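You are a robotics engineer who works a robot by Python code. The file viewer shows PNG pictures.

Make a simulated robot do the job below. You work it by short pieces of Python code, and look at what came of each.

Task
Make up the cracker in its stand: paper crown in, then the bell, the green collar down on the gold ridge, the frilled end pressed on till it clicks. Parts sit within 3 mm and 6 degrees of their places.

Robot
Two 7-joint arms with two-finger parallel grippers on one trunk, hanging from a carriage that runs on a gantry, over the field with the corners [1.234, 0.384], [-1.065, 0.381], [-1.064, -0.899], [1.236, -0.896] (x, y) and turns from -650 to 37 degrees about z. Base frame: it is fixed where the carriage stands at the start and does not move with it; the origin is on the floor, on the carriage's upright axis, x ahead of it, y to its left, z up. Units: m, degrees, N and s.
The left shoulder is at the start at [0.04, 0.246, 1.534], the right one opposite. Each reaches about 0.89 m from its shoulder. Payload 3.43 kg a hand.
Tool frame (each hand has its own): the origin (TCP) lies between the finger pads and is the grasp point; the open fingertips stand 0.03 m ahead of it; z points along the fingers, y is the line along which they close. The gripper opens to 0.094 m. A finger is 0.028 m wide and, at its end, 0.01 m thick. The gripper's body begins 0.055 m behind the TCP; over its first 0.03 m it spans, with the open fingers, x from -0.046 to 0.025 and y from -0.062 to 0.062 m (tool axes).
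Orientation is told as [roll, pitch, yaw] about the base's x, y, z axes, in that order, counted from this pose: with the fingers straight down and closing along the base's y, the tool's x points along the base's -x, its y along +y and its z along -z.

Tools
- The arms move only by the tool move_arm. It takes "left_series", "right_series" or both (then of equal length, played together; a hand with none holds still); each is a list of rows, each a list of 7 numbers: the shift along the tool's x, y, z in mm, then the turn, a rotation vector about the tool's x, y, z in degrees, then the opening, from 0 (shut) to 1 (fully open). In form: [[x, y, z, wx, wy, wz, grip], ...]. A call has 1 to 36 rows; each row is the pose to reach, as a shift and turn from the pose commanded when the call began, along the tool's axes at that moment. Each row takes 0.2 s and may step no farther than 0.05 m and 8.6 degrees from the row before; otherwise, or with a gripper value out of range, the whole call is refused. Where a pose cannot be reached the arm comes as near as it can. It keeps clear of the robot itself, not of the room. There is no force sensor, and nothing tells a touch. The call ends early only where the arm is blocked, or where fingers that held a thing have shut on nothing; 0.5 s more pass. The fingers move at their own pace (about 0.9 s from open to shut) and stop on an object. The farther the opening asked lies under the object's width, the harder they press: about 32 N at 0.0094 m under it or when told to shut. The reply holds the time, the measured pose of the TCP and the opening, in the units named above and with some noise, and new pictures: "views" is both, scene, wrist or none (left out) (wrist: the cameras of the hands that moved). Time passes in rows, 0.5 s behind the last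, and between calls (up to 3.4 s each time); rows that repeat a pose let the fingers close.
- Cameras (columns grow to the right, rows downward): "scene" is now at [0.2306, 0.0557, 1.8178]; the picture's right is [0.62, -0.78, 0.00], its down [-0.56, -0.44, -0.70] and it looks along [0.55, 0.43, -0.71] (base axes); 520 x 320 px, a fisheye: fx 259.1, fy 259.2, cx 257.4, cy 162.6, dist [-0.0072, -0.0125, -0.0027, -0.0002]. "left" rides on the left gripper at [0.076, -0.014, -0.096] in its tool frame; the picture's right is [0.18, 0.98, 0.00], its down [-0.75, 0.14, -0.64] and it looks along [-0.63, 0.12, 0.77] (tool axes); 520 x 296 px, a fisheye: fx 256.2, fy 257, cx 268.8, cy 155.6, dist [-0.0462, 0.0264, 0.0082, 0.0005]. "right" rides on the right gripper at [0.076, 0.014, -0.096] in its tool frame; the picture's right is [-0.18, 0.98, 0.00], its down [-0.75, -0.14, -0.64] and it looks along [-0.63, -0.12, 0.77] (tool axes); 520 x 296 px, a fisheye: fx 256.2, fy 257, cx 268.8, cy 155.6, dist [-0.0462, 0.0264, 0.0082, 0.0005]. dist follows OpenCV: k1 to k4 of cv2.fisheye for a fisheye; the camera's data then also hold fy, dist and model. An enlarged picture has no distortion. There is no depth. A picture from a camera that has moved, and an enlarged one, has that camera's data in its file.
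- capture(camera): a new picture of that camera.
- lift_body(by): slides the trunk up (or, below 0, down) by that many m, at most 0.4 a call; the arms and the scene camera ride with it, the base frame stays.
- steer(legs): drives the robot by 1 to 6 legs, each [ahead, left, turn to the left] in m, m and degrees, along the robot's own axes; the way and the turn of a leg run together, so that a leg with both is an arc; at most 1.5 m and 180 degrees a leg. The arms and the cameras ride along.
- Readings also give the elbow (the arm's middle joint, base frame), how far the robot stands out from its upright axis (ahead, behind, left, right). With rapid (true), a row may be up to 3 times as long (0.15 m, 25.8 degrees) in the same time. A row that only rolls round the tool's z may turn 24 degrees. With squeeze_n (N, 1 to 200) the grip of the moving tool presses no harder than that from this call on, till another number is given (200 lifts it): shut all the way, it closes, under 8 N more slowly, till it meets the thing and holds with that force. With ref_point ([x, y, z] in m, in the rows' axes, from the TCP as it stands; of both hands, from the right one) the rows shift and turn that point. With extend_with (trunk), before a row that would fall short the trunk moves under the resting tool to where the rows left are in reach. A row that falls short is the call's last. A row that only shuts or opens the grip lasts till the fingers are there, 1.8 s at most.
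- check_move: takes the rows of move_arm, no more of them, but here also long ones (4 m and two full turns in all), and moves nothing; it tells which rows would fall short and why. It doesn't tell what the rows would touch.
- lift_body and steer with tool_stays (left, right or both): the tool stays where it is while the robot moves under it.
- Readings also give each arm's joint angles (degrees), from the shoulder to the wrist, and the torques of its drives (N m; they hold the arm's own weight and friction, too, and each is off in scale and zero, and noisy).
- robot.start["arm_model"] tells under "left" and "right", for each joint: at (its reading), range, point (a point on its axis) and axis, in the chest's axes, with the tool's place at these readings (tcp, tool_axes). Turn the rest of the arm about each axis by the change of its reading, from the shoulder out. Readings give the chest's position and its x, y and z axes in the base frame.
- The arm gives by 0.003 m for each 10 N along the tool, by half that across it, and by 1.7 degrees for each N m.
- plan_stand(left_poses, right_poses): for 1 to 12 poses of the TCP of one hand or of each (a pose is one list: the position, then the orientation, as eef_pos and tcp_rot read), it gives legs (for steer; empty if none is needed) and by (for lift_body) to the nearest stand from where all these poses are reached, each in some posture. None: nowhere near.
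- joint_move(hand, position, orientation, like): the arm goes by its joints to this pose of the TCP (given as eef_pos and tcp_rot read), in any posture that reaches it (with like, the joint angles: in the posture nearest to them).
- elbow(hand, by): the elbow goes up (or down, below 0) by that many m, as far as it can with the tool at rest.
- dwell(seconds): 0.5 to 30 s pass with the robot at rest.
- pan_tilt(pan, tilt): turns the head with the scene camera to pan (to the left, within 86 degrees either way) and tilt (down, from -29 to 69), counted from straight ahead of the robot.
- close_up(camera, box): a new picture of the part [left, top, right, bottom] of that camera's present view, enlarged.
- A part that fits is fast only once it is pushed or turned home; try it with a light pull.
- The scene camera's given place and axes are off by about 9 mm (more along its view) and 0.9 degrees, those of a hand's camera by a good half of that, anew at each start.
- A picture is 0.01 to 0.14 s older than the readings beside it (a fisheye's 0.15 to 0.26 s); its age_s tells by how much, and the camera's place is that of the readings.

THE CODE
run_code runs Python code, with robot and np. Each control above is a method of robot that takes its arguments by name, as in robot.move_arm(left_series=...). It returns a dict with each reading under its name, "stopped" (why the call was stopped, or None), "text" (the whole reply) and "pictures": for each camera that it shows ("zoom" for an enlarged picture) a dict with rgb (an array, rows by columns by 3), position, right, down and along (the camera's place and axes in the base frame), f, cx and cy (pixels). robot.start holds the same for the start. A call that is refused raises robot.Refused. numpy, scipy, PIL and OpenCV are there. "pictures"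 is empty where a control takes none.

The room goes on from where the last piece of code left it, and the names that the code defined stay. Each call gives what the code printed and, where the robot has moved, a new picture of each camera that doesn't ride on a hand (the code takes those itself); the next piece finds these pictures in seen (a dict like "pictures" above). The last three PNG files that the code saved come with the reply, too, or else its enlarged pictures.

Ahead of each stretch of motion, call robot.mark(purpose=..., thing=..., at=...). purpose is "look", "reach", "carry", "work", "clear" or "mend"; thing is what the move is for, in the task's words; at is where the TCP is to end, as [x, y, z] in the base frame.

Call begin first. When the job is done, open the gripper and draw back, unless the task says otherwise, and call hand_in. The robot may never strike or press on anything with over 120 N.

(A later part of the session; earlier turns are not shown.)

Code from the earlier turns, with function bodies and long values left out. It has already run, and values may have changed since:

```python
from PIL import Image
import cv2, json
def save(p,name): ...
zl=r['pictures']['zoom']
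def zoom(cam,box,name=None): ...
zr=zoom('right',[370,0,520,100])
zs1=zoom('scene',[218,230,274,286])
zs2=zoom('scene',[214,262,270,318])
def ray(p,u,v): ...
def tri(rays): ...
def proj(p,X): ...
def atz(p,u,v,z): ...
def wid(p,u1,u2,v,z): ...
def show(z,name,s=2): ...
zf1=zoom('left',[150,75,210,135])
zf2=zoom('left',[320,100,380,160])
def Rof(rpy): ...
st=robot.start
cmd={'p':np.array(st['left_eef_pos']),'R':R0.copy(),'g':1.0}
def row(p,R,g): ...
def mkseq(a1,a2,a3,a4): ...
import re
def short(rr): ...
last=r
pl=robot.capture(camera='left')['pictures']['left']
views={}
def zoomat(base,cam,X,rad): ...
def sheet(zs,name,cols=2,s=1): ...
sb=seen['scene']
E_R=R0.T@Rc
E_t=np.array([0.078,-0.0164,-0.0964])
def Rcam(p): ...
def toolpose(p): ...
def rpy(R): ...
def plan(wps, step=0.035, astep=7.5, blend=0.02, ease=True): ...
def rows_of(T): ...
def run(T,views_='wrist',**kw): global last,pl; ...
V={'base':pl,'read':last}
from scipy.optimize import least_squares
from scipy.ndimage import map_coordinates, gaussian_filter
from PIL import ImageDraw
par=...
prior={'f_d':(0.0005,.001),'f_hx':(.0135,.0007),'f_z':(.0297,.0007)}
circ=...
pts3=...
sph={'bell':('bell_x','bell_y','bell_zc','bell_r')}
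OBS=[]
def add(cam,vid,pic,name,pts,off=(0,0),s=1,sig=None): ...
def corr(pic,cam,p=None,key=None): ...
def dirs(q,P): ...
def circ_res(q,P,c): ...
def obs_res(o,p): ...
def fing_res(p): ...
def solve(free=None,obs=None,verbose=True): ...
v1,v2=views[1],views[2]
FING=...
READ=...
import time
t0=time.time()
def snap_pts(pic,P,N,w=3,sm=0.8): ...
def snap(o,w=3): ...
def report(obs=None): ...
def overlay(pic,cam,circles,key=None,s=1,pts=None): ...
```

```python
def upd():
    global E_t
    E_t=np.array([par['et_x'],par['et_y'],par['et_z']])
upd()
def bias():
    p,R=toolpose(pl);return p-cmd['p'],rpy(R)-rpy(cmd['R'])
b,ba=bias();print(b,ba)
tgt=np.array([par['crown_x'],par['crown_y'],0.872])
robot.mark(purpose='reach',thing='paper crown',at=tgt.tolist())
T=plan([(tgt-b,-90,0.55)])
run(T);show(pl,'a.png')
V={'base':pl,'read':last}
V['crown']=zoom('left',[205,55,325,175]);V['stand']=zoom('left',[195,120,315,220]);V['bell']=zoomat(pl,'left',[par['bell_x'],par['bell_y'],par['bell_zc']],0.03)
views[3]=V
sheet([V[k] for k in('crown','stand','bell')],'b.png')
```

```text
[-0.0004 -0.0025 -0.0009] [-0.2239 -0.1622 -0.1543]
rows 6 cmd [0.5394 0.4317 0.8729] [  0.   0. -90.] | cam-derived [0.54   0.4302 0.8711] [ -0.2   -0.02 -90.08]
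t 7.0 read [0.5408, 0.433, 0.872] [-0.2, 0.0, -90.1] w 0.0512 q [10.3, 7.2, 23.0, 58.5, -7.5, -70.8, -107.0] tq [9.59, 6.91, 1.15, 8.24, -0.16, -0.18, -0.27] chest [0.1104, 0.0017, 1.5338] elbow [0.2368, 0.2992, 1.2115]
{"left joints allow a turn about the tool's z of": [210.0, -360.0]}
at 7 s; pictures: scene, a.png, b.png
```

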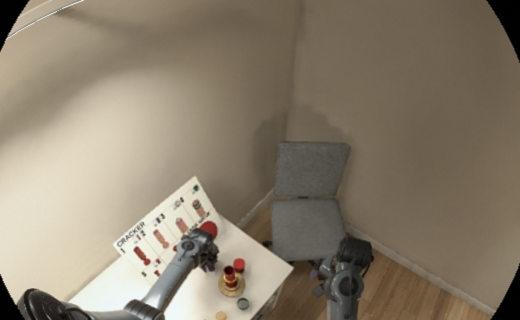

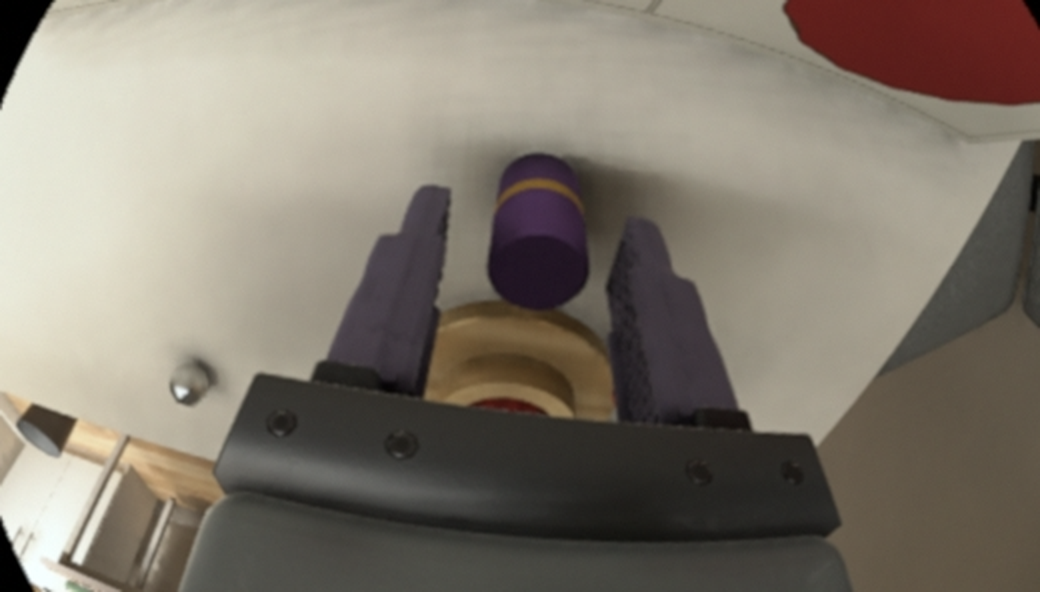

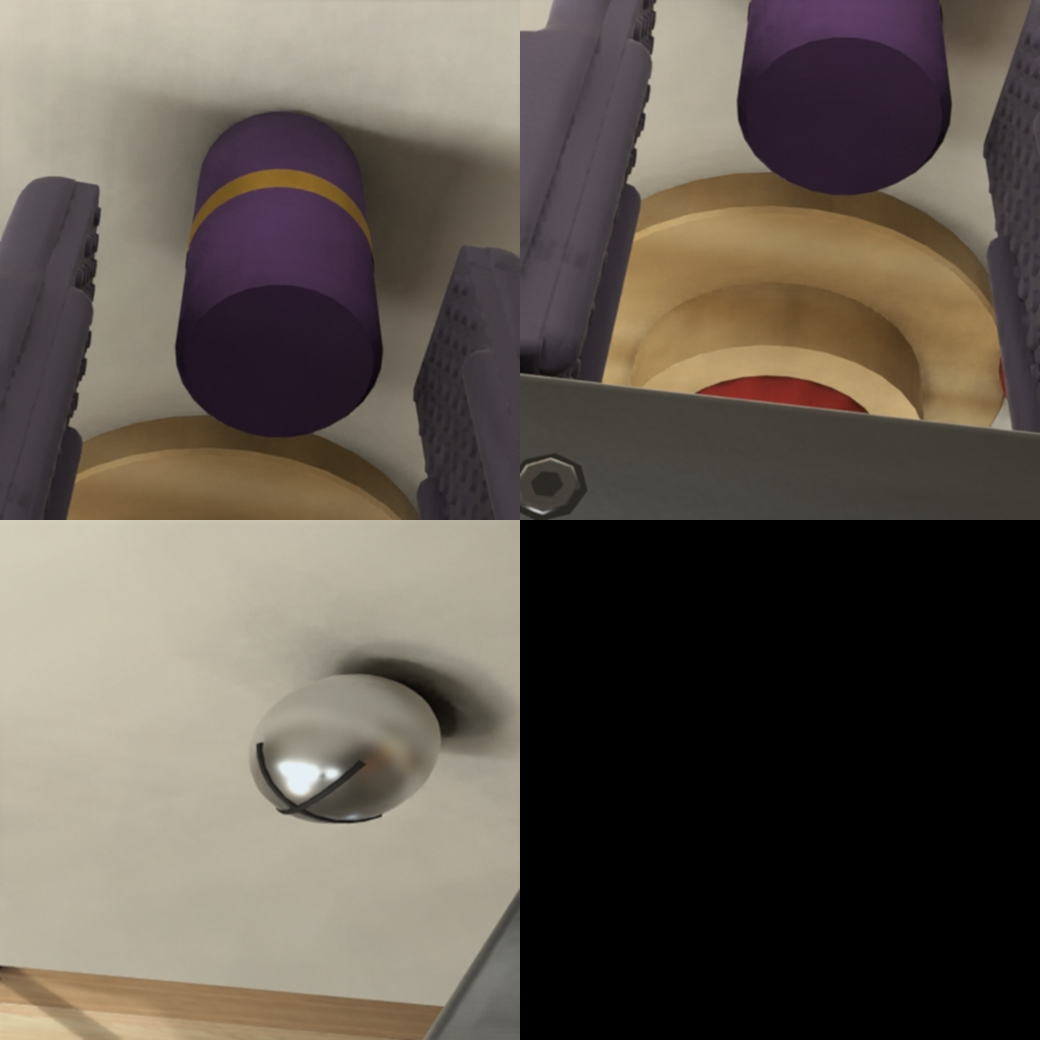

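```python
v3=views[3];n0=len(OBS)
add('L',3,v3['crown'],'crownT',[(183,355),(205,312),(275,285),(345,308),(373,360),(350,410),(278,436),(210,412)])
add('L',3,v3['crown'],'crownB',[(205,158),(232,125),(283,111),(330,126),(357,160)])
add('L',3,v3['stand'],'standB',[(650,203),(700,181),(760,172)],(520,0))
add('L',3,v3['stand'],'standB',[(895,198),(940,226),(980,268)],(520,0))
add('L',3,v3['stand'],'standT',[(645,240),(700,215),(780,206),(860,218),(930,252),(985,310)],(520,0))
add('L',3,v3['stand'],'sockO',[(655,380),(710,353),(780,345),(850,360),(905,398)],(520,0))
add('L',3,v3['stand'],'sockI',[(705,390),(740,379),(780,377),(825,386),(858,403)],(520,0))
add('L',3,v3['bell'],'bellX',[296,809],(0,520));add('L',3,v3['bell'],'bell',[(249,757),(280,702),(352,674),(415,692),(441,740),(415,792),(340,823),(268,800)],(0,520))
report(OBS[n0:])
FING+=[(v3['crown'],np.array([98,185]),1,-1,.0512),(v3['crown'],np.array([462,246]),1,1,.0512),(v3['crown'],np.array([413,400]),-1,1,.0512)]
READ+=[(v3['base'],np.array(v3['read']['left_eef_pos']))]
for o in OBS[n0:]: snap(o)
solve();report();upd()
def viewnoise(): print({k[:-2]:np.round([par[k[:-2]+s]*1000 for s in('t0','t1','t2','r0','r1','r2')],2).tolist() for k in par if re.match(r'L\d+t0',k)})
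viewnoise();print(toolpose(pl)[0],fing_res(par).round(1))
```

```text
[('L3', 'crownT', 12.8), ('L3', 'crownB', 11.5), ('L3', 'standB', 11.8), ('L3', 'standB', 3.1), ('L3', 'standT', 9.8), ('L3', 'sockO', 8.8), ('L3', 'sockI', 7.4), ('L3', 'bellX', 9.7), ('L3', 'bell', 6.5)]
cost 218.16457993004315 1216
tab 799.6±1.3; tube_x 543.3±0.4; tube_y 317.4±0.4; tube_z 967.4±1.2; tube_ri 17.9±0.0; tube_ro 20.0±0.1; stand_x 543.2±0.4; stand_y 317.8±0.4; sock_z 830.3±1.3; sock_ro 34.1±0.1; sock_ri 24.6±0.1; stand_z 810.9±1.3; stand_r 54.8±0.1; crown_x 539.3±0.4; crown_y 428.7±0.3; crown_z 856.6±1.2; crown_zs 854.7±1.3; crown_r 14.9±0.1; crown_rt 13.5±0.0; collar_x 506.9±0.6; collar_y 226.9±0.5; collar_z 829.6±1.3; collar_ro 22.2±0.1; collar_ri 20.7±0.1; bell_x 351.5±0.7; bell_y 282.9±0.6; bell_z 825.9±1.3; bell_zc 812.3±1.3; bell_r 13.0±0.1; frill_x 615.9±1.0; frill_y 338.3±0.8; frill_z 865.8±2.2; f_d 1.3±0.3; f_hx 13.9±0.2; f_z 29.7±0.7; et_x 76.9±0.5; et_y -15.6±0.3; et_z -96.5±0.5; Lt0 2.6±0.4; Lr0 -6.3±0.9; Lt1 -0.1±0.7; Lr1 -1.3±1.8; Lt2 -10.0±1.0; Lr2 2.8±2.1; Rt0 -1.1±2.5; Rr0 -7.0±4.3; Rt1 -3.7±2.3; Rr1 14.1±6.4; Rt2 5.6±2.4; Rr2 -10.6±5.7; St0 1.6±3.4; Sr0 3.3±3.4; St1 -4.0±3.0; Sr1 9.2±3.8; St2 -10.4±2.9; Sr2 -25.8±2.4; crown_zb 801.6±1.4
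[('L0', 'crownC', 3.8), ('L0', 'collarO', 2.0), ('L0', 'sockO', 0.4), ('L0', 'sockI', 0.4), ('L0', 'standT', 1.0), ('L1', 'tubeI', 0.2), ('L1', 'tubeO', 0.2), ('L1', 'crownS', 0.4), ('L1', 'crownB', 0.5), ('L1', 'crownT', 0.3), ('L1', 'collarO', 0.7), ('L1', 'collarI', 0.2), ('L1', 'collarB', 0.2), ('L2', 'crownS', 0.4), ('L2', 'crownB', 0.7), ('L2', 'crownT', 0.3), ('L2', 'tubeO', 0.2), ('L2', 'tubeI', 0.1), ('L2', 'sockO', 0.5), ('L2', 'sockI', 0.3), ('L2', 'standT', 2.6), ('L2', 'standB', 0.4), ('L2', 'collarO', 0.2), ('L2', 'collarI', 1.0), ('L2', 'collarB', 0.2), ('L2', 'bellX', 0.5), ('L2', 'bell', 0.6), ('R0', 'tubeI', 0.4), ('R0', 'collarO', 1.1), ('R0', 'bellX', 2.1), ('R0', 'frillC', 2.0), ('S0', 'tubeI', 0.1), ('S0', 'crownC', 0.4), ('S0', 'frillC', 1.3), ('S0', 'collarO', 0.2), ('S0', 'bellX', 0.6), ('S1', 'bellX', 0.4), ('S1', 'frillC', 0.5), ('S1', 'crownC', 1.8), ('L1', 'frillC', 3.8), ('L3', 'crownT', 0.4), ('L3', 'crownB', 0.6), ('L3', 'standB', 0.5), ('L3', 'standB', 0.4), ('L3', 'standT', 3.3), ('L3', 'sockO', 0.3), ('L3', 'sockI', 0.2), ('L3', 'bellX', 1.3), ('L3', 'bell', 0.5)]
{'L0': [0.09, 0.08, 0.16, -0.21, 0.2, -0.06], 'L1': [-0.21, -0.14, 0.01, 0.55, -0.42, -0.03], 'L2': [0.6, 0.32, -0.29, -0.62, 0.45, 0.17], 'L3': [-1.97, -0.26, 0.04, 0.26, -0.35, -0.07]}
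[0.5395 0.4305 0.8714] [ 0.4 -0.2 -0.1  1.   0.   0.2 -0.3  0.7  0.3  0.3  0.5 -0.1 -0.  -0.4
  0.4  0.3  0.6  0.1  0.3 -2.2 -0.9 -1.3 -0.1 -1.5  0.2  2.  -1.4 -0.3
 -0.8 -1.6 -3.1 -0.7]
at 7 s; pictures: none, as the robot has not moved
```

```python
for k in list(prior):
    if re.match(r'[LRS]\d+t\d',k): prior[k]=(0,.0007)
    if re.match(r'[LRS]\d+r\d',k): prior[k]=(0,.0015)
_add=add
def add(cam,vid,*a,**k):
    _add(cam,vid,*a,**k)
    for i in range(3): prior[f'{cam}{vid}t{i}']=(0,.0007);prior[f'{cam}{vid}r{i}']=(0,.0015)
solve();upd();viewnoise()
def truetool(pic,key):
    q=corr(pic,'L',par,key);q0=corr(pic,'L',par)
    A=np.stack([q['right'],q['down'],q['along']],1)@np.stack([q0['right'],q0['down'],q0['along']],1).T
    p,R=toolpose(pic)
    return q['position']+A@(p-q0['position']),A@R
for i in (1,2,3):
    p,R=truetool(views[i]['base'],f'L{i}');print(i,p,rpy(R))
d=np.array([par['crown_x'],par['crown_y'],p[2]])-p;print('corr',d)
def grip(g,n=1,p=None,**kw):
    q=np.r_[cmd['p'] if p is None else p,rpy(cmd['R']),g]
    return run(np.array([q]*n),**kw)
b=p-cmd['p']
tube=np.array([par['tube_x'],par['tube_y'],par['tube_z']])
top=np.array([tube[0],tube[1],1.052])-b
print(robot.check_move(left_series=rows_of(plan([([cmd['p'][0],cmd['p'][1]-.02,1.058],-90,0),(top,-90,0)])))['text'])
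grip(0,p=cmd['p']+np.clip(d,-.002,.002),squeeze_n=12)
show(zoom('left',[205,55,325,175]),'a.png',1)
```

```text
cost 188.56205195650116 1216
tab 798.4±1.7; tube_x 543.5±0.7; tube_y 317.3±0.7; tube_z 966.8±1.4; tube_ri 17.9±0.1; tube_ro 20.0±0.1; stand_x 543.5±0.8; stand_y 317.3±0.7; sock_z 829.1±1.6; sock_ro 34.1±0.1; sock_ri 24.6±0.1; stand_z 809.7±1.7; stand_r 54.8±0.2; crown_x 539.9±0.7; crown_y 428.3±0.6; crown_z 855.5±1.6; crown_zs 853.5±1.6; crown_r 15.0±0.1; crown_rt 13.5±0.1; collar_x 506.9±1.0; collar_y 226.4±0.9; collar_z 828.4±1.7; collar_ro 22.2±0.1; collar_ri 20.7±0.1; bell_x 351.6±1.0; bell_y 282.9±1.0; bell_z 824.9±1.7; bell_zc 811.3±1.7; bell_r 13.0±0.1; frill_x 616.2±1.3; frill_y 337.8±1.1; frill_z 864.9±2.5; f_d 1.0±0.4; f_hx 13.8±0.2; f_z 29.8±0.7; et_x 76.9±0.5; et_y -15.9±0.4; et_z -96.5±0.5; Lt0 3.2±0.5; Lr0 -5.3±1.5; Lt1 -0.1±0.7; Lr1 -3.4±2.5; Lt2 -8.6±1.3; Lr2 4.3±2.8; Rt0 -1.1±2.7; Rr0 -7.2±4.4; Rt1 -3.3±2.4; Rr1 10.7±6.3; Rt2 4.6±2.5; Rr2 -10.9±5.9; St0 -0.5±3.8; Sr0 -0.8±3.8; St1 -7.7±3.4; Sr1 11.7±4.4; St2 -9.0±4.0; Sr2 -26.0±3.4; crown_zb 800.3±1.8
{'L0': [-0.04, -0.09, 0.38, -0.51, -0.54, -0.3], 'L1': [-0.88, 0.17, 0.32, 1.62, -0.76, 0.31], 'L2': [0.67, 0.15, -0.77, -1.35, 0.94, 0.64], 'L3': [-1.74, -0.44, -0.27, 0.22, -0.77, -0.26]}
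1 [0.523  0.465  1.1001] [0.0269 0.0439 0.1447]
2 [0.5402 0.4282 1.0102] [ -0.1459  -0.2266 -90.1475]
3 [0.5379 0.4306 0.8713] [ -0.2464  -0.0189 -90.0977]
corr [ 0.0019 -0.0024  0.    ]
every row is in reach
rows 1 cmd [0.5413 0.4297 0.8729] [  0.   0. -90.] | cam-derived [0.5407 0.427  0.8724] [ -0.14  -0.07 -90.18]
t 8.2 read [0.5409, 0.4285, 0.8722] [-0.2, 0.0, -90.1] w 0.0395 q [10.2, 7.0, 22.6, 58.9, -7.4, -71.0, -106.8] tq [9.64, 6.61, 1.04, 8.29, -0.21, -0.15, -0.22] chest [0.1104, 0.0017, 1.5338] elbow [0.2371, 0.3011, 1.2111]
{"left joints allow a turn about the tool's z of": [210.0, -360.0]}
at 9 s; pictures: scene, a.png
```

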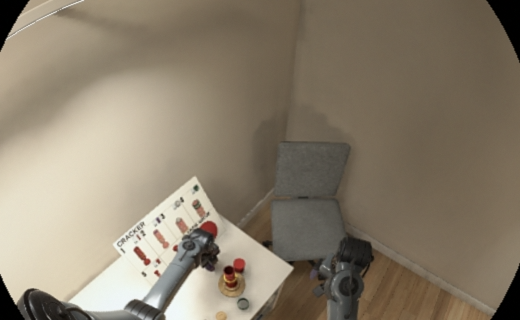

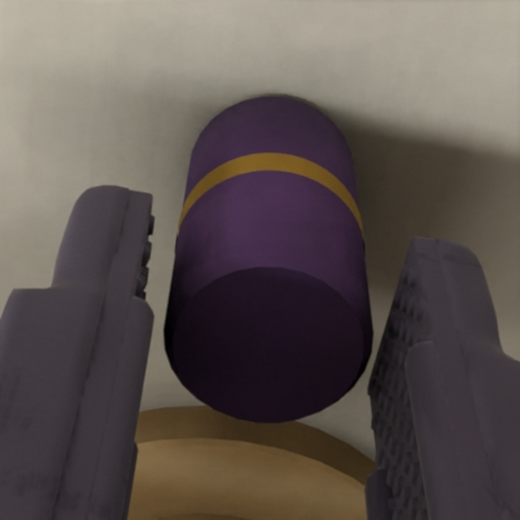

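```python
z=zoom('left',[205,55,325,175]);show(z,'a.png',1);print(z['position'],pl['position'])
```

```text
[0.5251 0.5041 0.9683] [0.5253 0.5041 0.9688]
at 9 s; pictures: a.png
```

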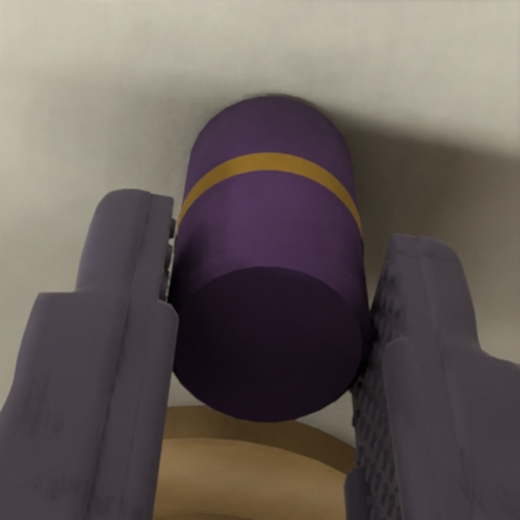

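```python
zhold=z
robot.mark(purpose='carry',thing='paper crown',at=[tube[0],tube[1],1.0])
T=plan([([cmd['p'][0],cmd['p'][1],0.93],-90,0),([cmd['p'][0],cmd['p'][1]-.03,1.06],-90,0),(top,-90,0)],blend=0.035)
run(T);show(pl,'a.png')
V={'base':pl,'read':last}
V['crown']=zoom('left',[205,55,325,175]);V['tube']=zoom('left',[230,40,310,120]);V['stand']=zoom('left',[215,0,335,90])
V['collar']=zoomat(pl,'left',[par['collar_x'],par['collar_y'],.815],0.04);V['frill']=zoomat(pl,'left',[par['frill_x'],par['frill_y'],.835],0.05);V['bell']=zoomat(pl,'left',[par['bell_x'],par['bell_y'],.812],0.035)
V['s']=zoomat(sb,'scene',tube+[0,0.02,0.02],0.08)
views[4]=V
sheet([V[k] for k in('crown','tube','stand','s')],'b.png');sheet([V[k] for k in('collar','frill','bell')],'c.png')
```

```text
rows 10 cmd [0.545  0.3183 1.0536] [  0.   0. -90.] | cam-derived [0.5456 0.3158 1.0535] [  0.1   -0.06 -89.84]
t 11.3 read [0.5437, 0.3157, 1.0526] [0.0, 0.0, -90.0] w 0.0291 q [2.1, -1.0, 12.3, 100.7, -6.6, -102.6, -96.0] tq [9.39, 3.46, 0.29, 8.5, -0.18, -0.02, -0.34] chest [0.1104, 0.0017, 1.5333] elbow [0.1901, 0.2474, 1.1963]
{"left joints allow a turn about the tool's z of": [110.0, -80.0]}
at 11 s; pictures: scene, a.png, b.png, c.png
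```

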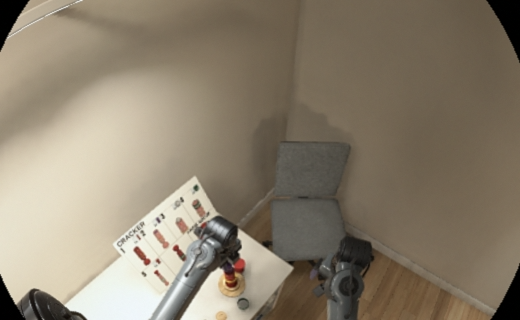

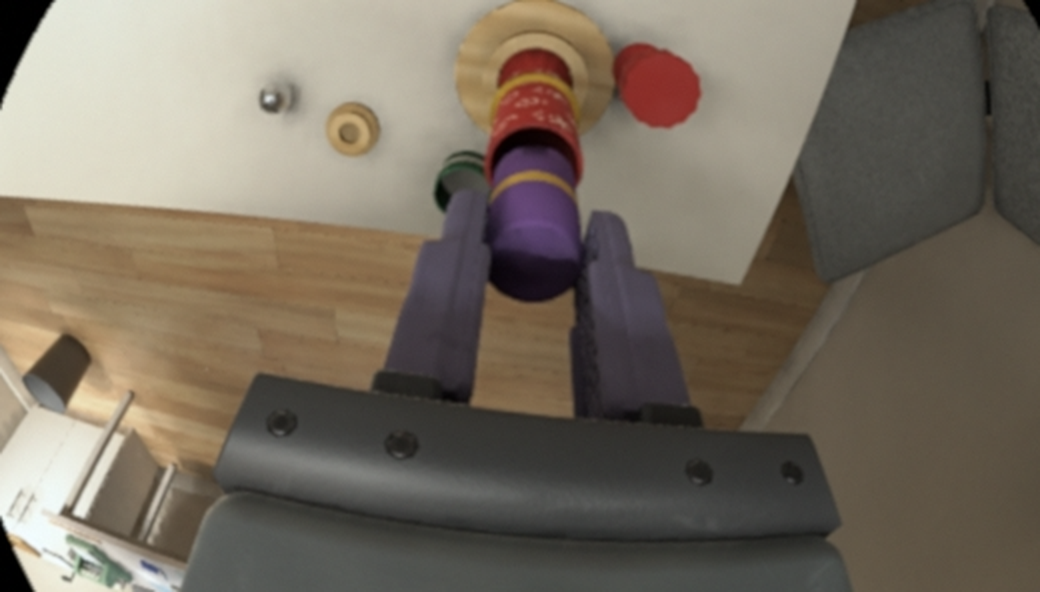

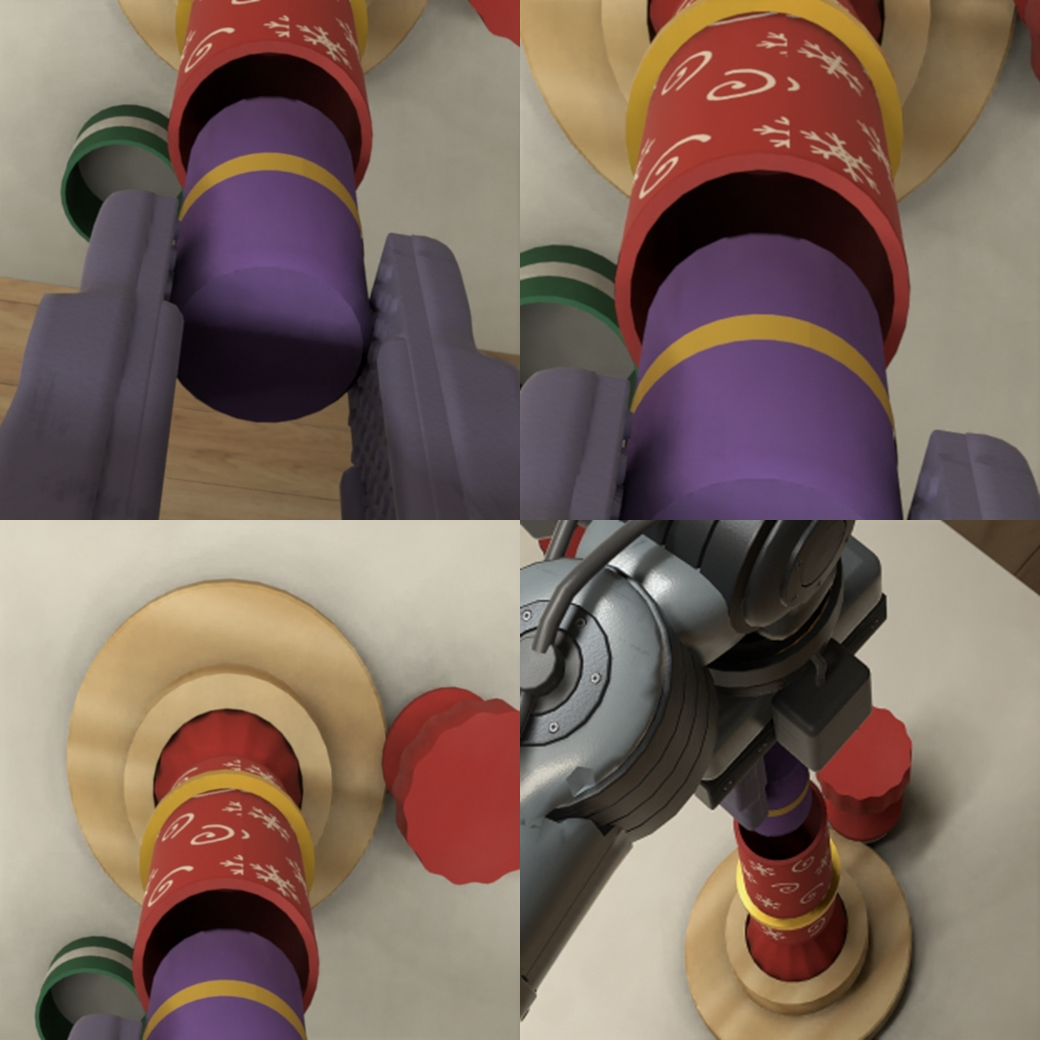

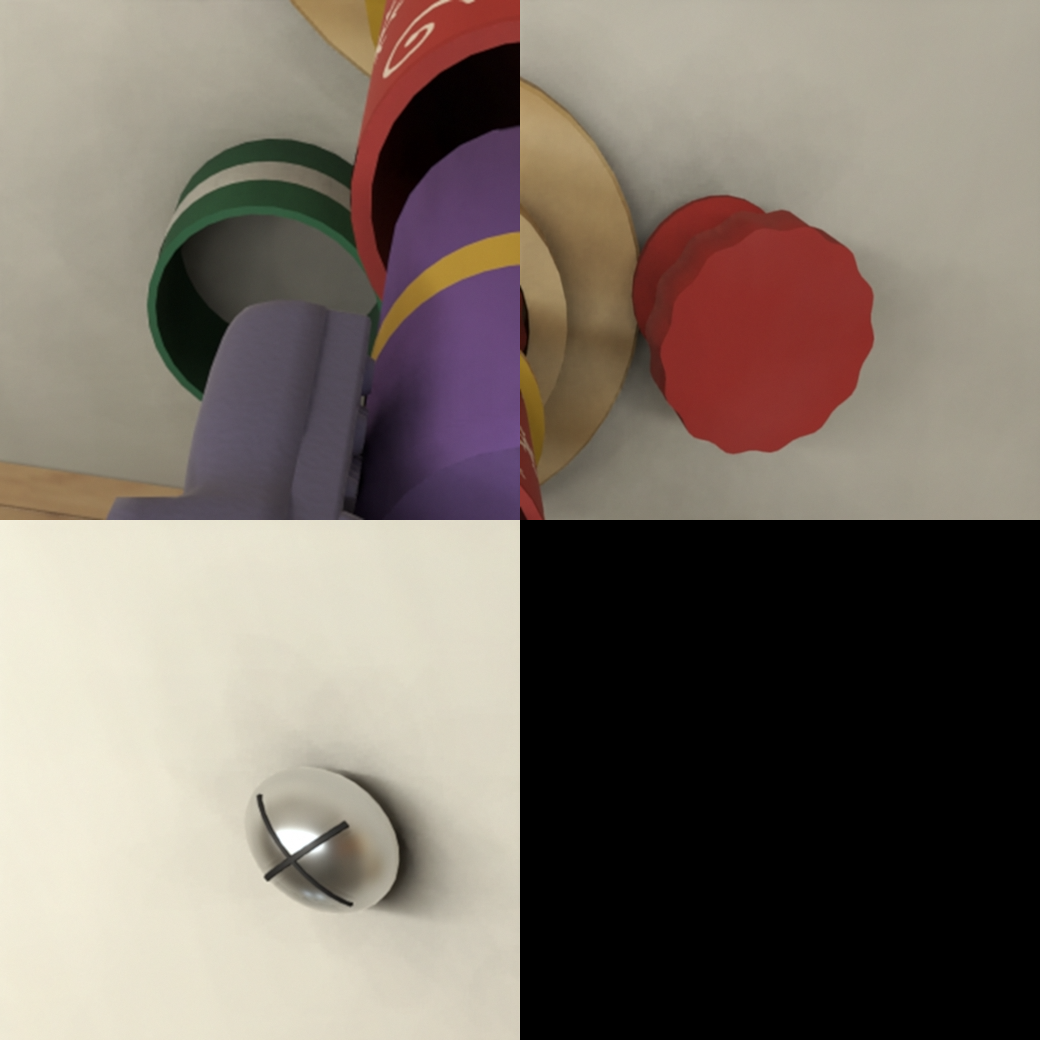

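```python
v4=views[4];n0=len(OBS)
add('L',4,v4['tube'],'tubeI',[(638,335),(632,285),(660,220),(710,181),(768,170),(830,186),(877,232),(895,295),(888,335)],(520,0))
add('L',4,v4['tube'],'tubeO',[(615,295),(620,325),(635,360)],(520,0))
add('L',4,v4['stand'],'sockO',[(135,830),(124,775),(150,707),(228,672),(305,708),(332,775),(322,825)],(0,520))
add('L',4,v4['stand'],'sockI',[(153,782),(172,732),(228,709),(283,732),(302,782)],(0,520))
add('L',4,v4['collar'],'collarO',[(195,396),(160,352),(148,300),(175,237),(255,206),(335,230)])
add('L',4,v4['collar'],'collarI',[(197,388),(167,348),(156,300),(181,242),(255,214),(333,238),(368,285)])
add('L',4,v4['collar'],'collarB',[(190,182),(225,150),(275,139),(320,147),(348,163)])
add('L',4,v4['bell'],'bellX',[292,859],(0,520));add('L',4,v4['bell'],'bell',[(246,825),(265,783),(310,767),(365,787),(399,852),(380,897),(338,912)],(0,520))
par.update(frill_r=.024)
circ['frillTips']=('frill_x','frill_y','frill_z','frill_r')
add('L',4,v4['frill'],'frillTips',[(851,253),(873,297),(873,336),(856,385),(822,428),(770,451),(733,453),(692,434),(666,391),(660,350),(676,296),(708,254),(760,229),(803,229)],(520,0));OBS[-1]['snapped']=True;OBS[-1]['sig']=1.5
READ+=[(v4['base'],np.array(v4['read']['left_eef_pos']))]
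for o in OBS[n0:]: snap(o)
solve();report(OBS[n0:]);upd();viewnoise()
def fit_held(vid,items,x0,cam='L',w=3,dosnap=True):
    # items: (pic, pts, dz, r): upright body, unknown x,y,z
    key=f'{cam}{vid}';I=[]
    for pic,P,dz,r_ in items:
        q=corr(pic,cam,par,key);P=np.array(P,float)
        if dosnap:
            c=[x0[0],x0[1],x0[2]+dz,r_];D=dirs(q,P);X=q['position']+D*((c[2]-q['position'][2])/D[:,2])[:,None]
            a=np.unwrap(np.arctan2(X[:,1]-c[1],X[:,0]-c[0]));rr=np.hypot(X[:,0]-c[0],X[:,1]-c[1]);u=np.linspace(0,len(a)-1,5*len(a));aa=np.interp(u,range(len(a)),a);r2=np.interp(u,range(len(a)),rr)
            P2=proj(q,np.stack([c[0]+r2*np.cos(aa),c[1]+r2*np.sin(aa),0*aa+c[2]],1));S=snap_pts(pic,P2,circ_res(q,P2,c)[1],w)
            if len(S)>5:P=S
        I.append((q,P,dz,r_))
    f=lambda x:[circ_res(q,P,[x[0],x[1],x[2]+dz,r_])[0] for q,P,dz,r_ in I]
    s=least_squares(lambda x:np.concatenate(f(x)),x0,x_scale=1e-3,loss='soft_l1')
    print('held',s.x,[round(float(np.sqrt(np.mean(e**2))),2) for e in f(s.x)]);return s.x,I
h=par['crown_z']-par['crown_zb']
X,_=fit_held(4,[(v4['crown'],[(193,147),(222,110),(272,96),(320,110),(348,145)],-h,par['crown_r']),(v4['crown'],[(185,375),(215,408),(265,421),(315,411),(345,388)],0,par['crown_rt']),(v4['crown'],[(205,285),(265,267),(330,285)],0,par['crown_rt'])],[.5435,.317,1.036])
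tube=np.array([par['tube_x'],par['tube_y'],par['tube_z']]);p,R=truetool(v4['base'],'L4');print('tube',tube,'tool',p,rpy(R),'cmd',cmd['p'])
```

```text
cost 206.16953764948852 1461
tab 797.6±1.6; tube_x 544.1±0.6; tube_y 316.4±0.7; tube_z 966.5±1.4; tube_ri 18.0±0.1; tube_ro 20.1±0.1; stand_x 544.1±0.6; stand_y 316.4±0.7; sock_z 828.4±1.6; sock_ro 34.2±0.1; sock_ri 24.7±0.1; stand_z 809.0±1.6; stand_r 54.9±0.2; crown_x 540.2±0.6; crown_y 427.8±0.6; crown_z 854.9±1.5; crown_zs 853.0±1.6; crown_r 15.0±0.1; crown_rt 13.5±0.1; collar_x 507.6±0.8; collar_y 225.2±0.9; collar_z 827.7±1.6; collar_ro 22.3±0.1; collar_ri 20.7±0.1; bell_x 351.7±0.9; bell_y 281.6±0.9; bell_z 824.1±1.6; bell_zc 810.6±1.7; bell_r 13.0±0.1; frill_x 617.3±0.9; frill_y 337.0±0.8; frill_z 864.5±2.0; f_d 1.1±0.3; f_hx 13.8±0.2; f_z 29.8±0.7; et_x 76.9±0.4; et_y -15.4±0.4; et_z -96.7±0.4; Lt0 2.7±0.5; Lr0 -5.4±1.2; Lt1 -0.2±0.7; Lr1 -2.4±2.3; Lt2 -9.0±1.3; Lr2 2.5±2.6; Rt0 -2.3±2.7; Rr0 -8.3±4.4; Rt1 -2.7±2.4; Rr1 10.4±6.2; Rt2 4.6±2.4; Rr2 -11.7±5.8; St0 0.9±3.5; Sr0 0.5±3.4; St1 -7.4±3.1; Sr1 10.9±4.1; St2 -12.0±3.8; Sr2 -27.3±3.1; crown_zb 799.6±1.7; frill_r 23.9±0.2
[('L4', 'tubeI', 0.3), ('L4', 'tubeO', 0.4), ('L4', 'sockO', 0.2), ('L4', 'sockI', 0.2), ('L4', 'collarO', 0.3), ('L4', 'collarI', 0.2), ('L4', 'collarB', 0.3), ('L4', 'bellX', 0.8), ('L4', 'bell', 1.0), ('L4', 'frillTips', 1.1)]
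{'L0': [-0.1, -0.09, 0.29, -0.51, -0.68, -0.31], 'L1': [-0.93, 0.39, 0.18, 1.24, -0.41, 0.39], 'L2': [1.24, 0.57, -0.24, -1.56, 1.45, 0.83], 'L3': [-1.19, -0.21, 0.59, 0.17, -0.12, -0.17], 'L4': [-0.56, -1.2, -1.81, 0.59, -1.34, -0.63]}
held [0.544  0.3176 1.0376] [0.79, 0.51, 0.51]
tube [0.5441 0.3164 0.9665] tool [0.544  0.3177 1.0539] [  0.0099  -0.0391 -89.8567] cmd [0.545  0.3183 1.0536]
at 11 s; pictures: none, as the robot has not moved
```

```python
d=np.array([tube[0]-X[0],tube[1]-X[1],tube[2]+0.0325-p[2]]);print(d)
c=cmd['p'].copy()
robot.mark(purpose='carry',thing='paper crown',at=(p+d).tolist())
run(plan([(c+[d[0],d[1],-.008],-90,0),(c+d,-90,0)],step=0.016,blend=0.003))
a=zoom('left',[205,55,325,175])
robot.mark(purpose='clear',thing='paper crown',at=(p+d).tolist())
grip(0.5)
V={'base':pl,'read':last};V['tube']=zoom('left',[205,55,325,175]);views[5]=V
sheet([a,V['tube']],'a.png')
```

```text
[ 0.0001 -0.0012 -0.0549]
rows 6 cmd [0.5451 0.3171 0.9987] [  0.   0. -90.] | cam-derived [0.5448 0.3131 0.9972] [  0.01  -0.08 -89.89]
t 12.9 read [0.5449, 0.3162, 0.9984] [0.0, 0.0, -90.0] w 0.0291 q [1.4, -0.2, 11.6, 92.5, -7.0, -93.8, -94.8] tq [8.77, 3.99, 0.15, 9.05, -0.18, 0.01, -0.27] chest [0.1103, 0.0017, 1.5333] elbow [0.1882, 0.2511, 1.1951]
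{"left joints allow a turn about the tool's z of": [140.0, -340.0]}
rows 1 cmd [0.5451 0.3171 0.9987] [  0.   0. -90.] | cam-derived [0.5447 0.3132 0.9971] [  0.    -0.07 -89.89]
t 13.6 read [0.5448, 0.3163, 0.9983] [0.0, 0.0, -90.0] w 0.0472 q [1.4, -0.2, 11.6, 92.5, -7.0, -93.8, -94.8] tq [9.24, 3.68, 0.12, 8.98, -0.13, -0.06, -0.28] chest [0.1104, 0.0017, 1.5333] elbow [0.1882, 0.2511, 1.1951]
{"left joints allow a turn about the tool's z of": [140.0, -340.0]}
at 14 s; pictures: scene, a.png
```

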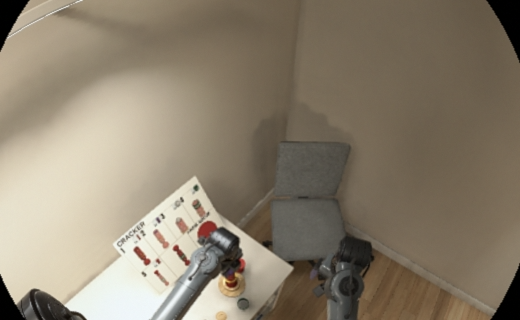

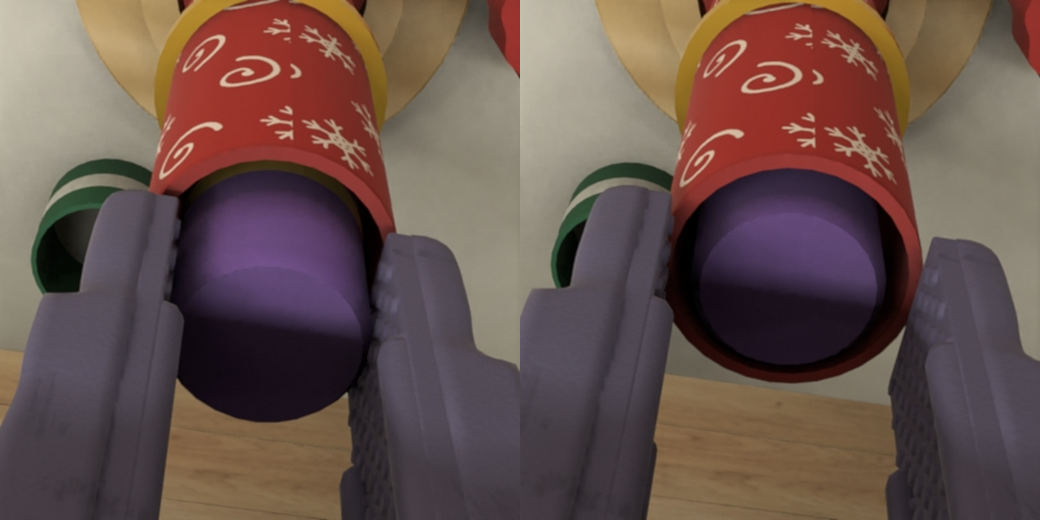

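```python
pl=robot.capture(camera='left')['pictures']['left']
V={'base':pl,'read':last};V['tube']=zoom('left',[205,55,325,175]);V['stand']=zoom('left',[215,0,325,110]);V['frill']=zoomat(pl,'left',[par['frill_x'],par['frill_y'],.835],0.05);V['bell']=zoomat(pl,'left',[par['bell_x'],par['bell_y'],.812],0.03);views[5]=V
print(toolpose(pl)[0])
sheet([V[k] for k in('tube','stand','frill','bell')],'a.png')
```

```text
[0.5447 0.3132 0.9971]
at 14 s; pictures: a.png
```

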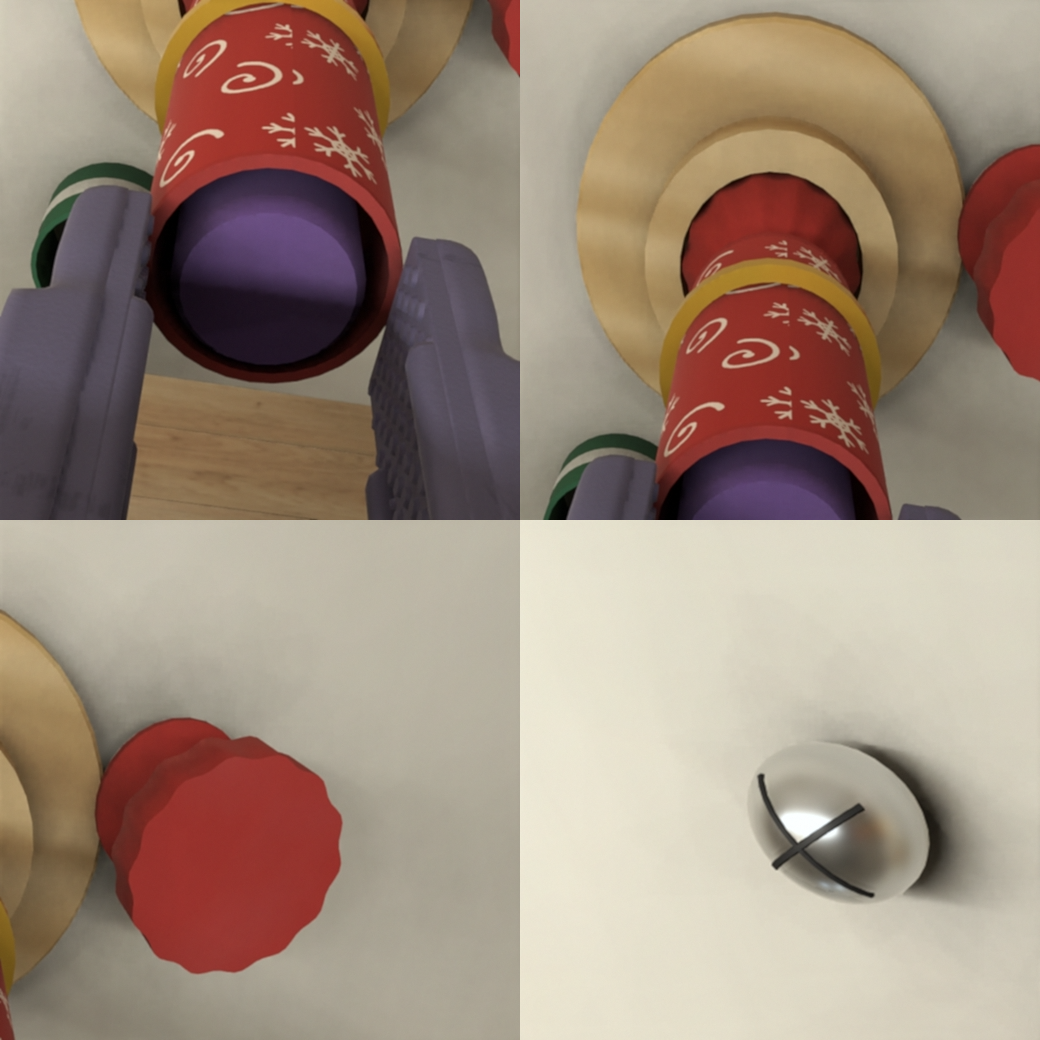

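```python
v5=views[5];n0=len(OBS)
add('L',5,v5['tube'],'tubeI',[(160,240),(190,195),(230,173),(275,168),(325,181),(368,217),(388,270),(378,315)])
add('L',5,v5['tube'],'tubeO',[(160,335),(190,362),(230,378),(275,382),(330,372),(375,340),(395,305)])
add('L',5,v5['stand'],'sockO',[(660,315),(644,255),(680,165),(770,129),(860,166),(898,255),(882,315)],(520,0))
add('L',5,v5['stand'],'sockI',[(680,260),(705,200),(770,172),(835,200),(861,262)],(520,0))
add('L',5,v5['bell'],'bellX',[797,845],(520,520));add('L',5,v5['bell'],'bell',[(748,805),(770,758),(822,741),(890,765),(930,838),(910,885),(860,903)],(520,520))
add('L',5,v5['frill'],'frillTips',[(318,774),(341,818),(340,858),(322,906),(287,948),(235,971),(197,973),(158,954),(134,913),(130,871),(147,817),(180,776),(231,752),(273,750)],(0,520));OBS[-1]['snapped']=True;OBS[-1]['sig']=1.5
READ+=[(v5['base'],np.array(v5['read']['left_eef_pos']))]
for o in OBS[n0:]: snap(o)
for v in(3,4):
    for i in range(3): prior[f'L{v}t{i}']=(0,.0015)
solve();report(OBS[n0:]);upd();viewnoise()
p,R=truetool(v5['base'],'L5');b=p-cmd['p'];print('tool',p,'bias',b)
tgt=np.array([par['bell_x'],par['bell_y'],par['bell_zc']+0.0235])
c=cmd['p'].copy()
T=plan([(c+[-.015,0,.018],-88,.5),(c+[-.08,-.015,.01],-80,.5),(tgt-b+[0,0,.075],-65,.5),(tgt-b,-65,.5)],blend=0.025)
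ck=robot.check_move(left_series=rows_of(T))['text'];print(ck)
if ck.startswith('every'):
    robot.mark(purpose='reach',thing='bell',at=tgt.tolist())
    run(T)
    V={'base':pl,'read':last};V['bell']=zoom('left',[205,55,325,175]);V['s']=zoomat(sb,'scene',tube-[0,0,.02],0.06);views[6]=V
    sheet([V['bell'],V['s']],'a.png')
```

```text
cost 222.09694320240075 1624
tab 797.0±1.8; tube_x 543.9±0.6; tube_y 316.5±0.7; tube_z 966.1±1.4; tube_ri 18.0±0.1; tube_ro 20.1±0.1; stand_x 543.9±0.6; stand_y 316.5±0.7; sock_z 827.9±1.7; sock_ro 34.2±0.1; sock_ri 24.7±0.1; stand_z 808.4±1.8; stand_r 55.0±0.2; crown_x 539.9±0.6; crown_y 428.0±0.6; crown_z 854.3±1.6; crown_zs 852.4±1.7; crown_r 15.0±0.1; crown_rt 13.6±0.1; collar_x 507.4±0.7; collar_y 225.1±0.9; collar_z 827.2±1.7; collar_ro 22.3±0.1; collar_ri 20.8±0.1; bell_x 351.3±0.8; bell_y 281.5±0.9; bell_z 823.7±1.8; bell_zc 810.1±1.8; bell_r 13.0±0.1; frill_x 617.4±0.9; frill_y 337.3±0.8; frill_z 863.4±2.0; f_d 1.1±0.3; f_hx 13.8±0.2; f_z 29.8±0.7; et_x 76.4±0.4; et_y -15.6±0.3; et_z -96.5±0.4; Lt0 2.9±0.5; Lr0 -5.7±1.1; Lt1 -0.5±0.7; Lr1 -2.0±2.3; Lt2 -9.4±1.2; Lr2 1.9±2.6; Rt0 -2.6±2.7; Rr0 -8.4±4.4; Rt1 -2.8±2.4; Rr1 10.3±6.2; Rt2 4.4±2.4; Rr2 -12.0±5.9; St0 0.7±3.4; Sr0 0.7±3.4; St1 -7.4±3.0; Sr1 10.8±4.1; St2 -13.2±4.0; Sr2 -27.7±3.1; crown_zb 798.9±1.8; frill_r 24.1±0.2
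[('L5', 'tubeI', 0.3), ('L5', 'tubeO', 0.4), ('L5', 'sockO', 0.2), ('L5', 'sockI', 0.2), ('L5', 'bellX', 1.4), ('L5', 'bell', 0.7), ('L5', 'frillTips', 2.3)]
{'L0': [-0.02, -0.23, 0.25, -0.22, -0.57, -0.18], 'L1': [-0.8, 0.28, 0.27, 1.38, -0.3, 0.34], 'L2': [0.77, 0.38, -0.09, -1.32, 1.57, 0.94], 'L3': [-1.64, -0.63, 0.94, 0.07, -0.04, -0.16], 'L4': [-1.02, -1.13, -1.67, 0.92, -1.03, -0.6], 'L5': [-0.53, -0.36, -0.7, -0.81, -0.35, -0.28]}
tool [0.5441 0.3142 0.9977] bias [-0.001  -0.0029 -0.001 ]
every row is in reach
rows 11 cmd [0.3523 0.2844 0.8346] [  0.   0. -65.] | cam-derived [0.3509 0.2839 0.834 ] [ -0.    -0.34 -64.75]
t 16.3 read [0.3509, 0.2843, 0.835] [-0.1, -0.3, -64.9] w 0.0472 q [-22.7, -6.1, 11.5, 87.6, 2.0, -64.1, -79.7] tq [1.96, 1.93, 0.44, 7.64, 0.0, 0.05, -0.31] chest [0.1103, 0.0017, 1.5337] elbow [0.0487, 0.2154, 1.2112]
{"left joints allow a turn about the tool's z of": [250.0, -20.0]}
at 16 s; pictures: scene, a.png
```

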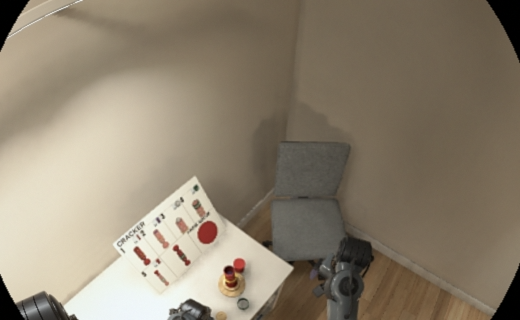

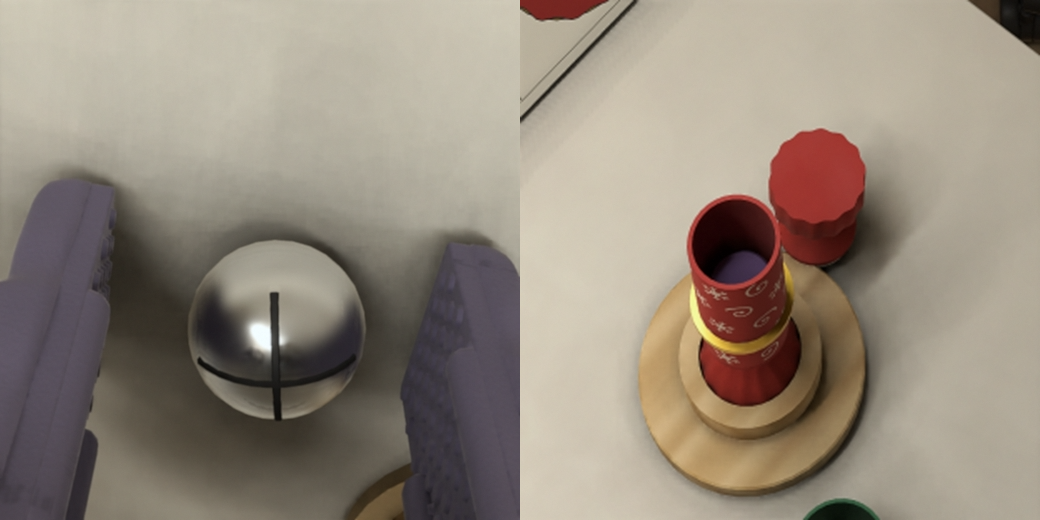

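```python
v6=views[6]
def fit_sphere(pic,P,r=0.013,key=None,cam='L'):
    q=corr(pic,cam,par,key);P=np.array(P,float);c=P.mean(0);N=P-c;N/=np.linalg.norm(N,axis=1)[:,None]
    S=snap_pts(pic,P,N,3);P=S if len(S)>=5 else P
    D=dirs(q,P);D/=np.linalg.norm(D,axis=1)[:,None]
    a=np.linalg.lstsq(D,np.ones(len(D)),rcond=None)[0];cs=1/np.linalg.norm(a)
    return q['position']+a*cs*r/np.sqrt(1-cs**2)
def intool(pic,X):
    p,R=toolpose(pic);return R.T@(X-p)
Xb=fit_sphere(v6['bell'],[(188,330),(213,267),(277,240),(340,267),(365,330),(340,393),(262,419),(213,393)])
print('bell in tool',intool(v6['bell'],Xb))
print('crown held in tool (view4)',truetool(v4['base'],'L4')[1].T@(X-np.array([0.544,0.3177,1.0539])))
zz=zoomat(sb,'scene',tube-[0,0,.02],0.03)
sheet([overlay(zz,'S',['tubeI']+[(par['tube_x'],par['tube_y'],zc_,.015) for zc_ in (.92,)],'S1')],'a.png',1,2)
```

```text
bell in tool [-0.0001  0.0013  0.0213]
crown held in tool (view4) [-0.0001 -0.      0.0163]
at 16 s; pictures: a.png
```

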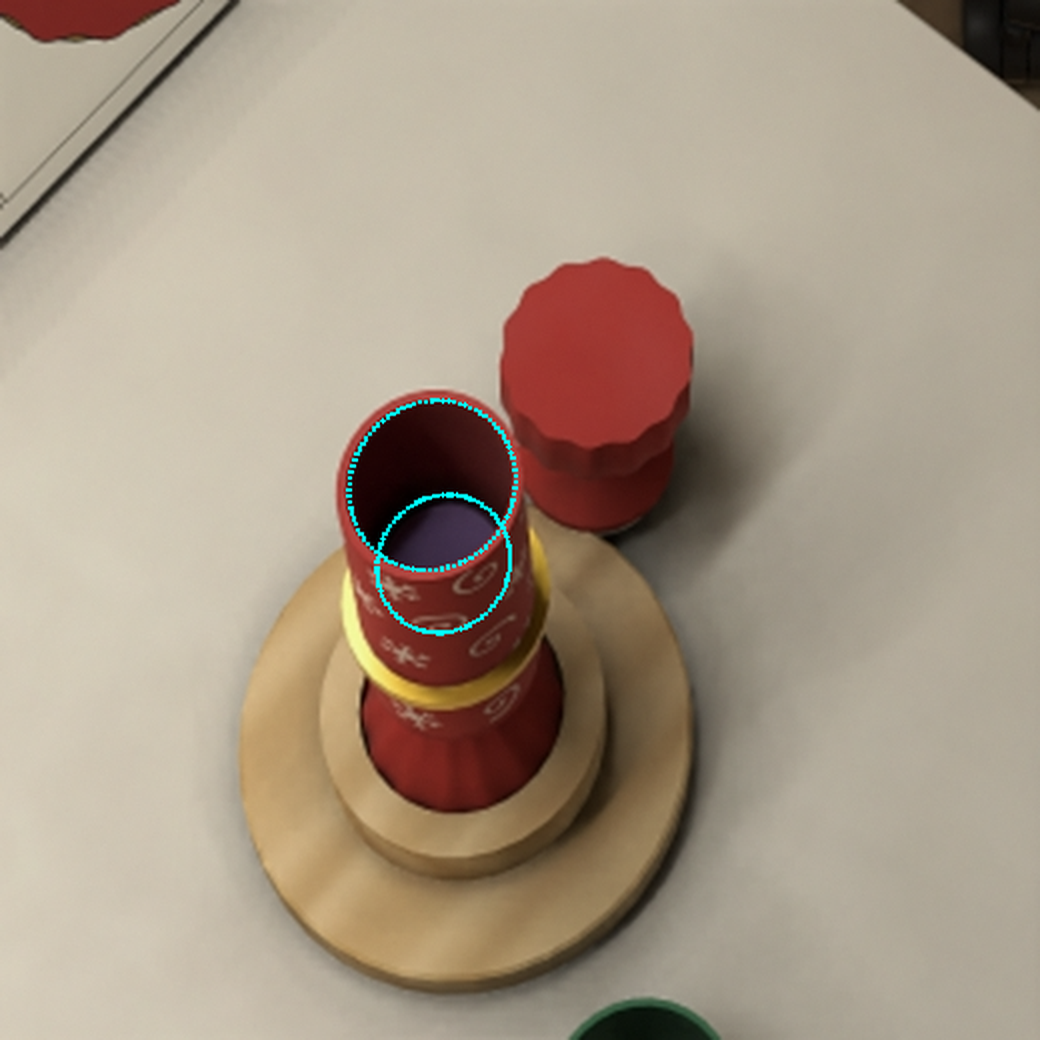

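```python
robot.mark(purpose='reach',thing='bell',at=tgt.tolist())
r=grip(0,squeeze_n=12)
a=zoom('left',[205,55,325,175])
tube=np.array([par['tube_x'],par['tube_y'],par['tube_z']])
b=np.array([-.0008,-.0018,-.0005]);c=cmd['p'].copy()
top=tube+[0,0,.043]-b
T=plan([(c+[0,0,.06],-65,0),(top+[-.075,-.012,.02],-65,0),(top+[-.01,0,.01],-65,0),(top,-65,0)],blend=0.025)
T=np.r_[T,T[-1:]]
ck=robot.check_move(left_series=rows_of(T))['text'];print(ck)
if 0.02<r['left_grip_width']<0.028 and ck.startswith('every'):
    robot.mark(purpose='carry',thing='bell',at=(tube+[0,0,.032]).tolist())
    run(T)
    V={'base':pl,'read':last};V['tube']=zoom('left',[215,65,320,170]);V['stand']=zoom('left',[215,0,325,110]);V['collar']=zoomat(pl,'left',[par['collar_x'],par['collar_y'],.815],0.04);views[7]=V
    sheet([a,V['tube'],V['stand'],V['collar']],'a.png')
else: show(a,'a.png',1)
```

```text
rows 1 cmd [0.3523 0.2844 0.8346] [  0.   0. -65.] | cam-derived [0.3511 0.2838 0.8338] [  0.03  -0.36 -64.76]
t 18.8 read [0.351, 0.2841, 0.8348] [-0.1, -0.3, -64.9] w 0.025 q [-22.7, -6.1, 11.5, 87.5, 2.0, -64.1, -79.7] tq [2.17, 2.29, 0.06, 7.72, -0.13, -0.08, -0.28] chest [0.1104, 0.0017, 1.5337] elbow [0.0487, 0.2154, 1.2112]
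{"left joints allow a turn about the tool's z of": [250.0, -20.0]}
every row is in reach
rows 12 cmd [0.5447 0.3183 1.0096] [  0.   0. -65.] | cam-derived [0.5416 0.3176 1.0082] [  0.07  -0.28 -64.77]
t 22.1 read [0.5438, 0.3182, 1.009] [0.0, -0.3, -64.9] w 0.025 q [0.9, 0.1, 10.0, 94.5, 1.6, -95.3, -76.5] tq [8.85, 4.1, 0.29, 8.72, -0.17, -0.11, -0.26] chest [0.1104, 0.0017, 1.5337] elbow [0.1856, 0.253, 1.1953]
{"left joints allow a turn about the tool's z of": [160.0, -310.0]}
at 22 s; pictures: scene, a.png
```

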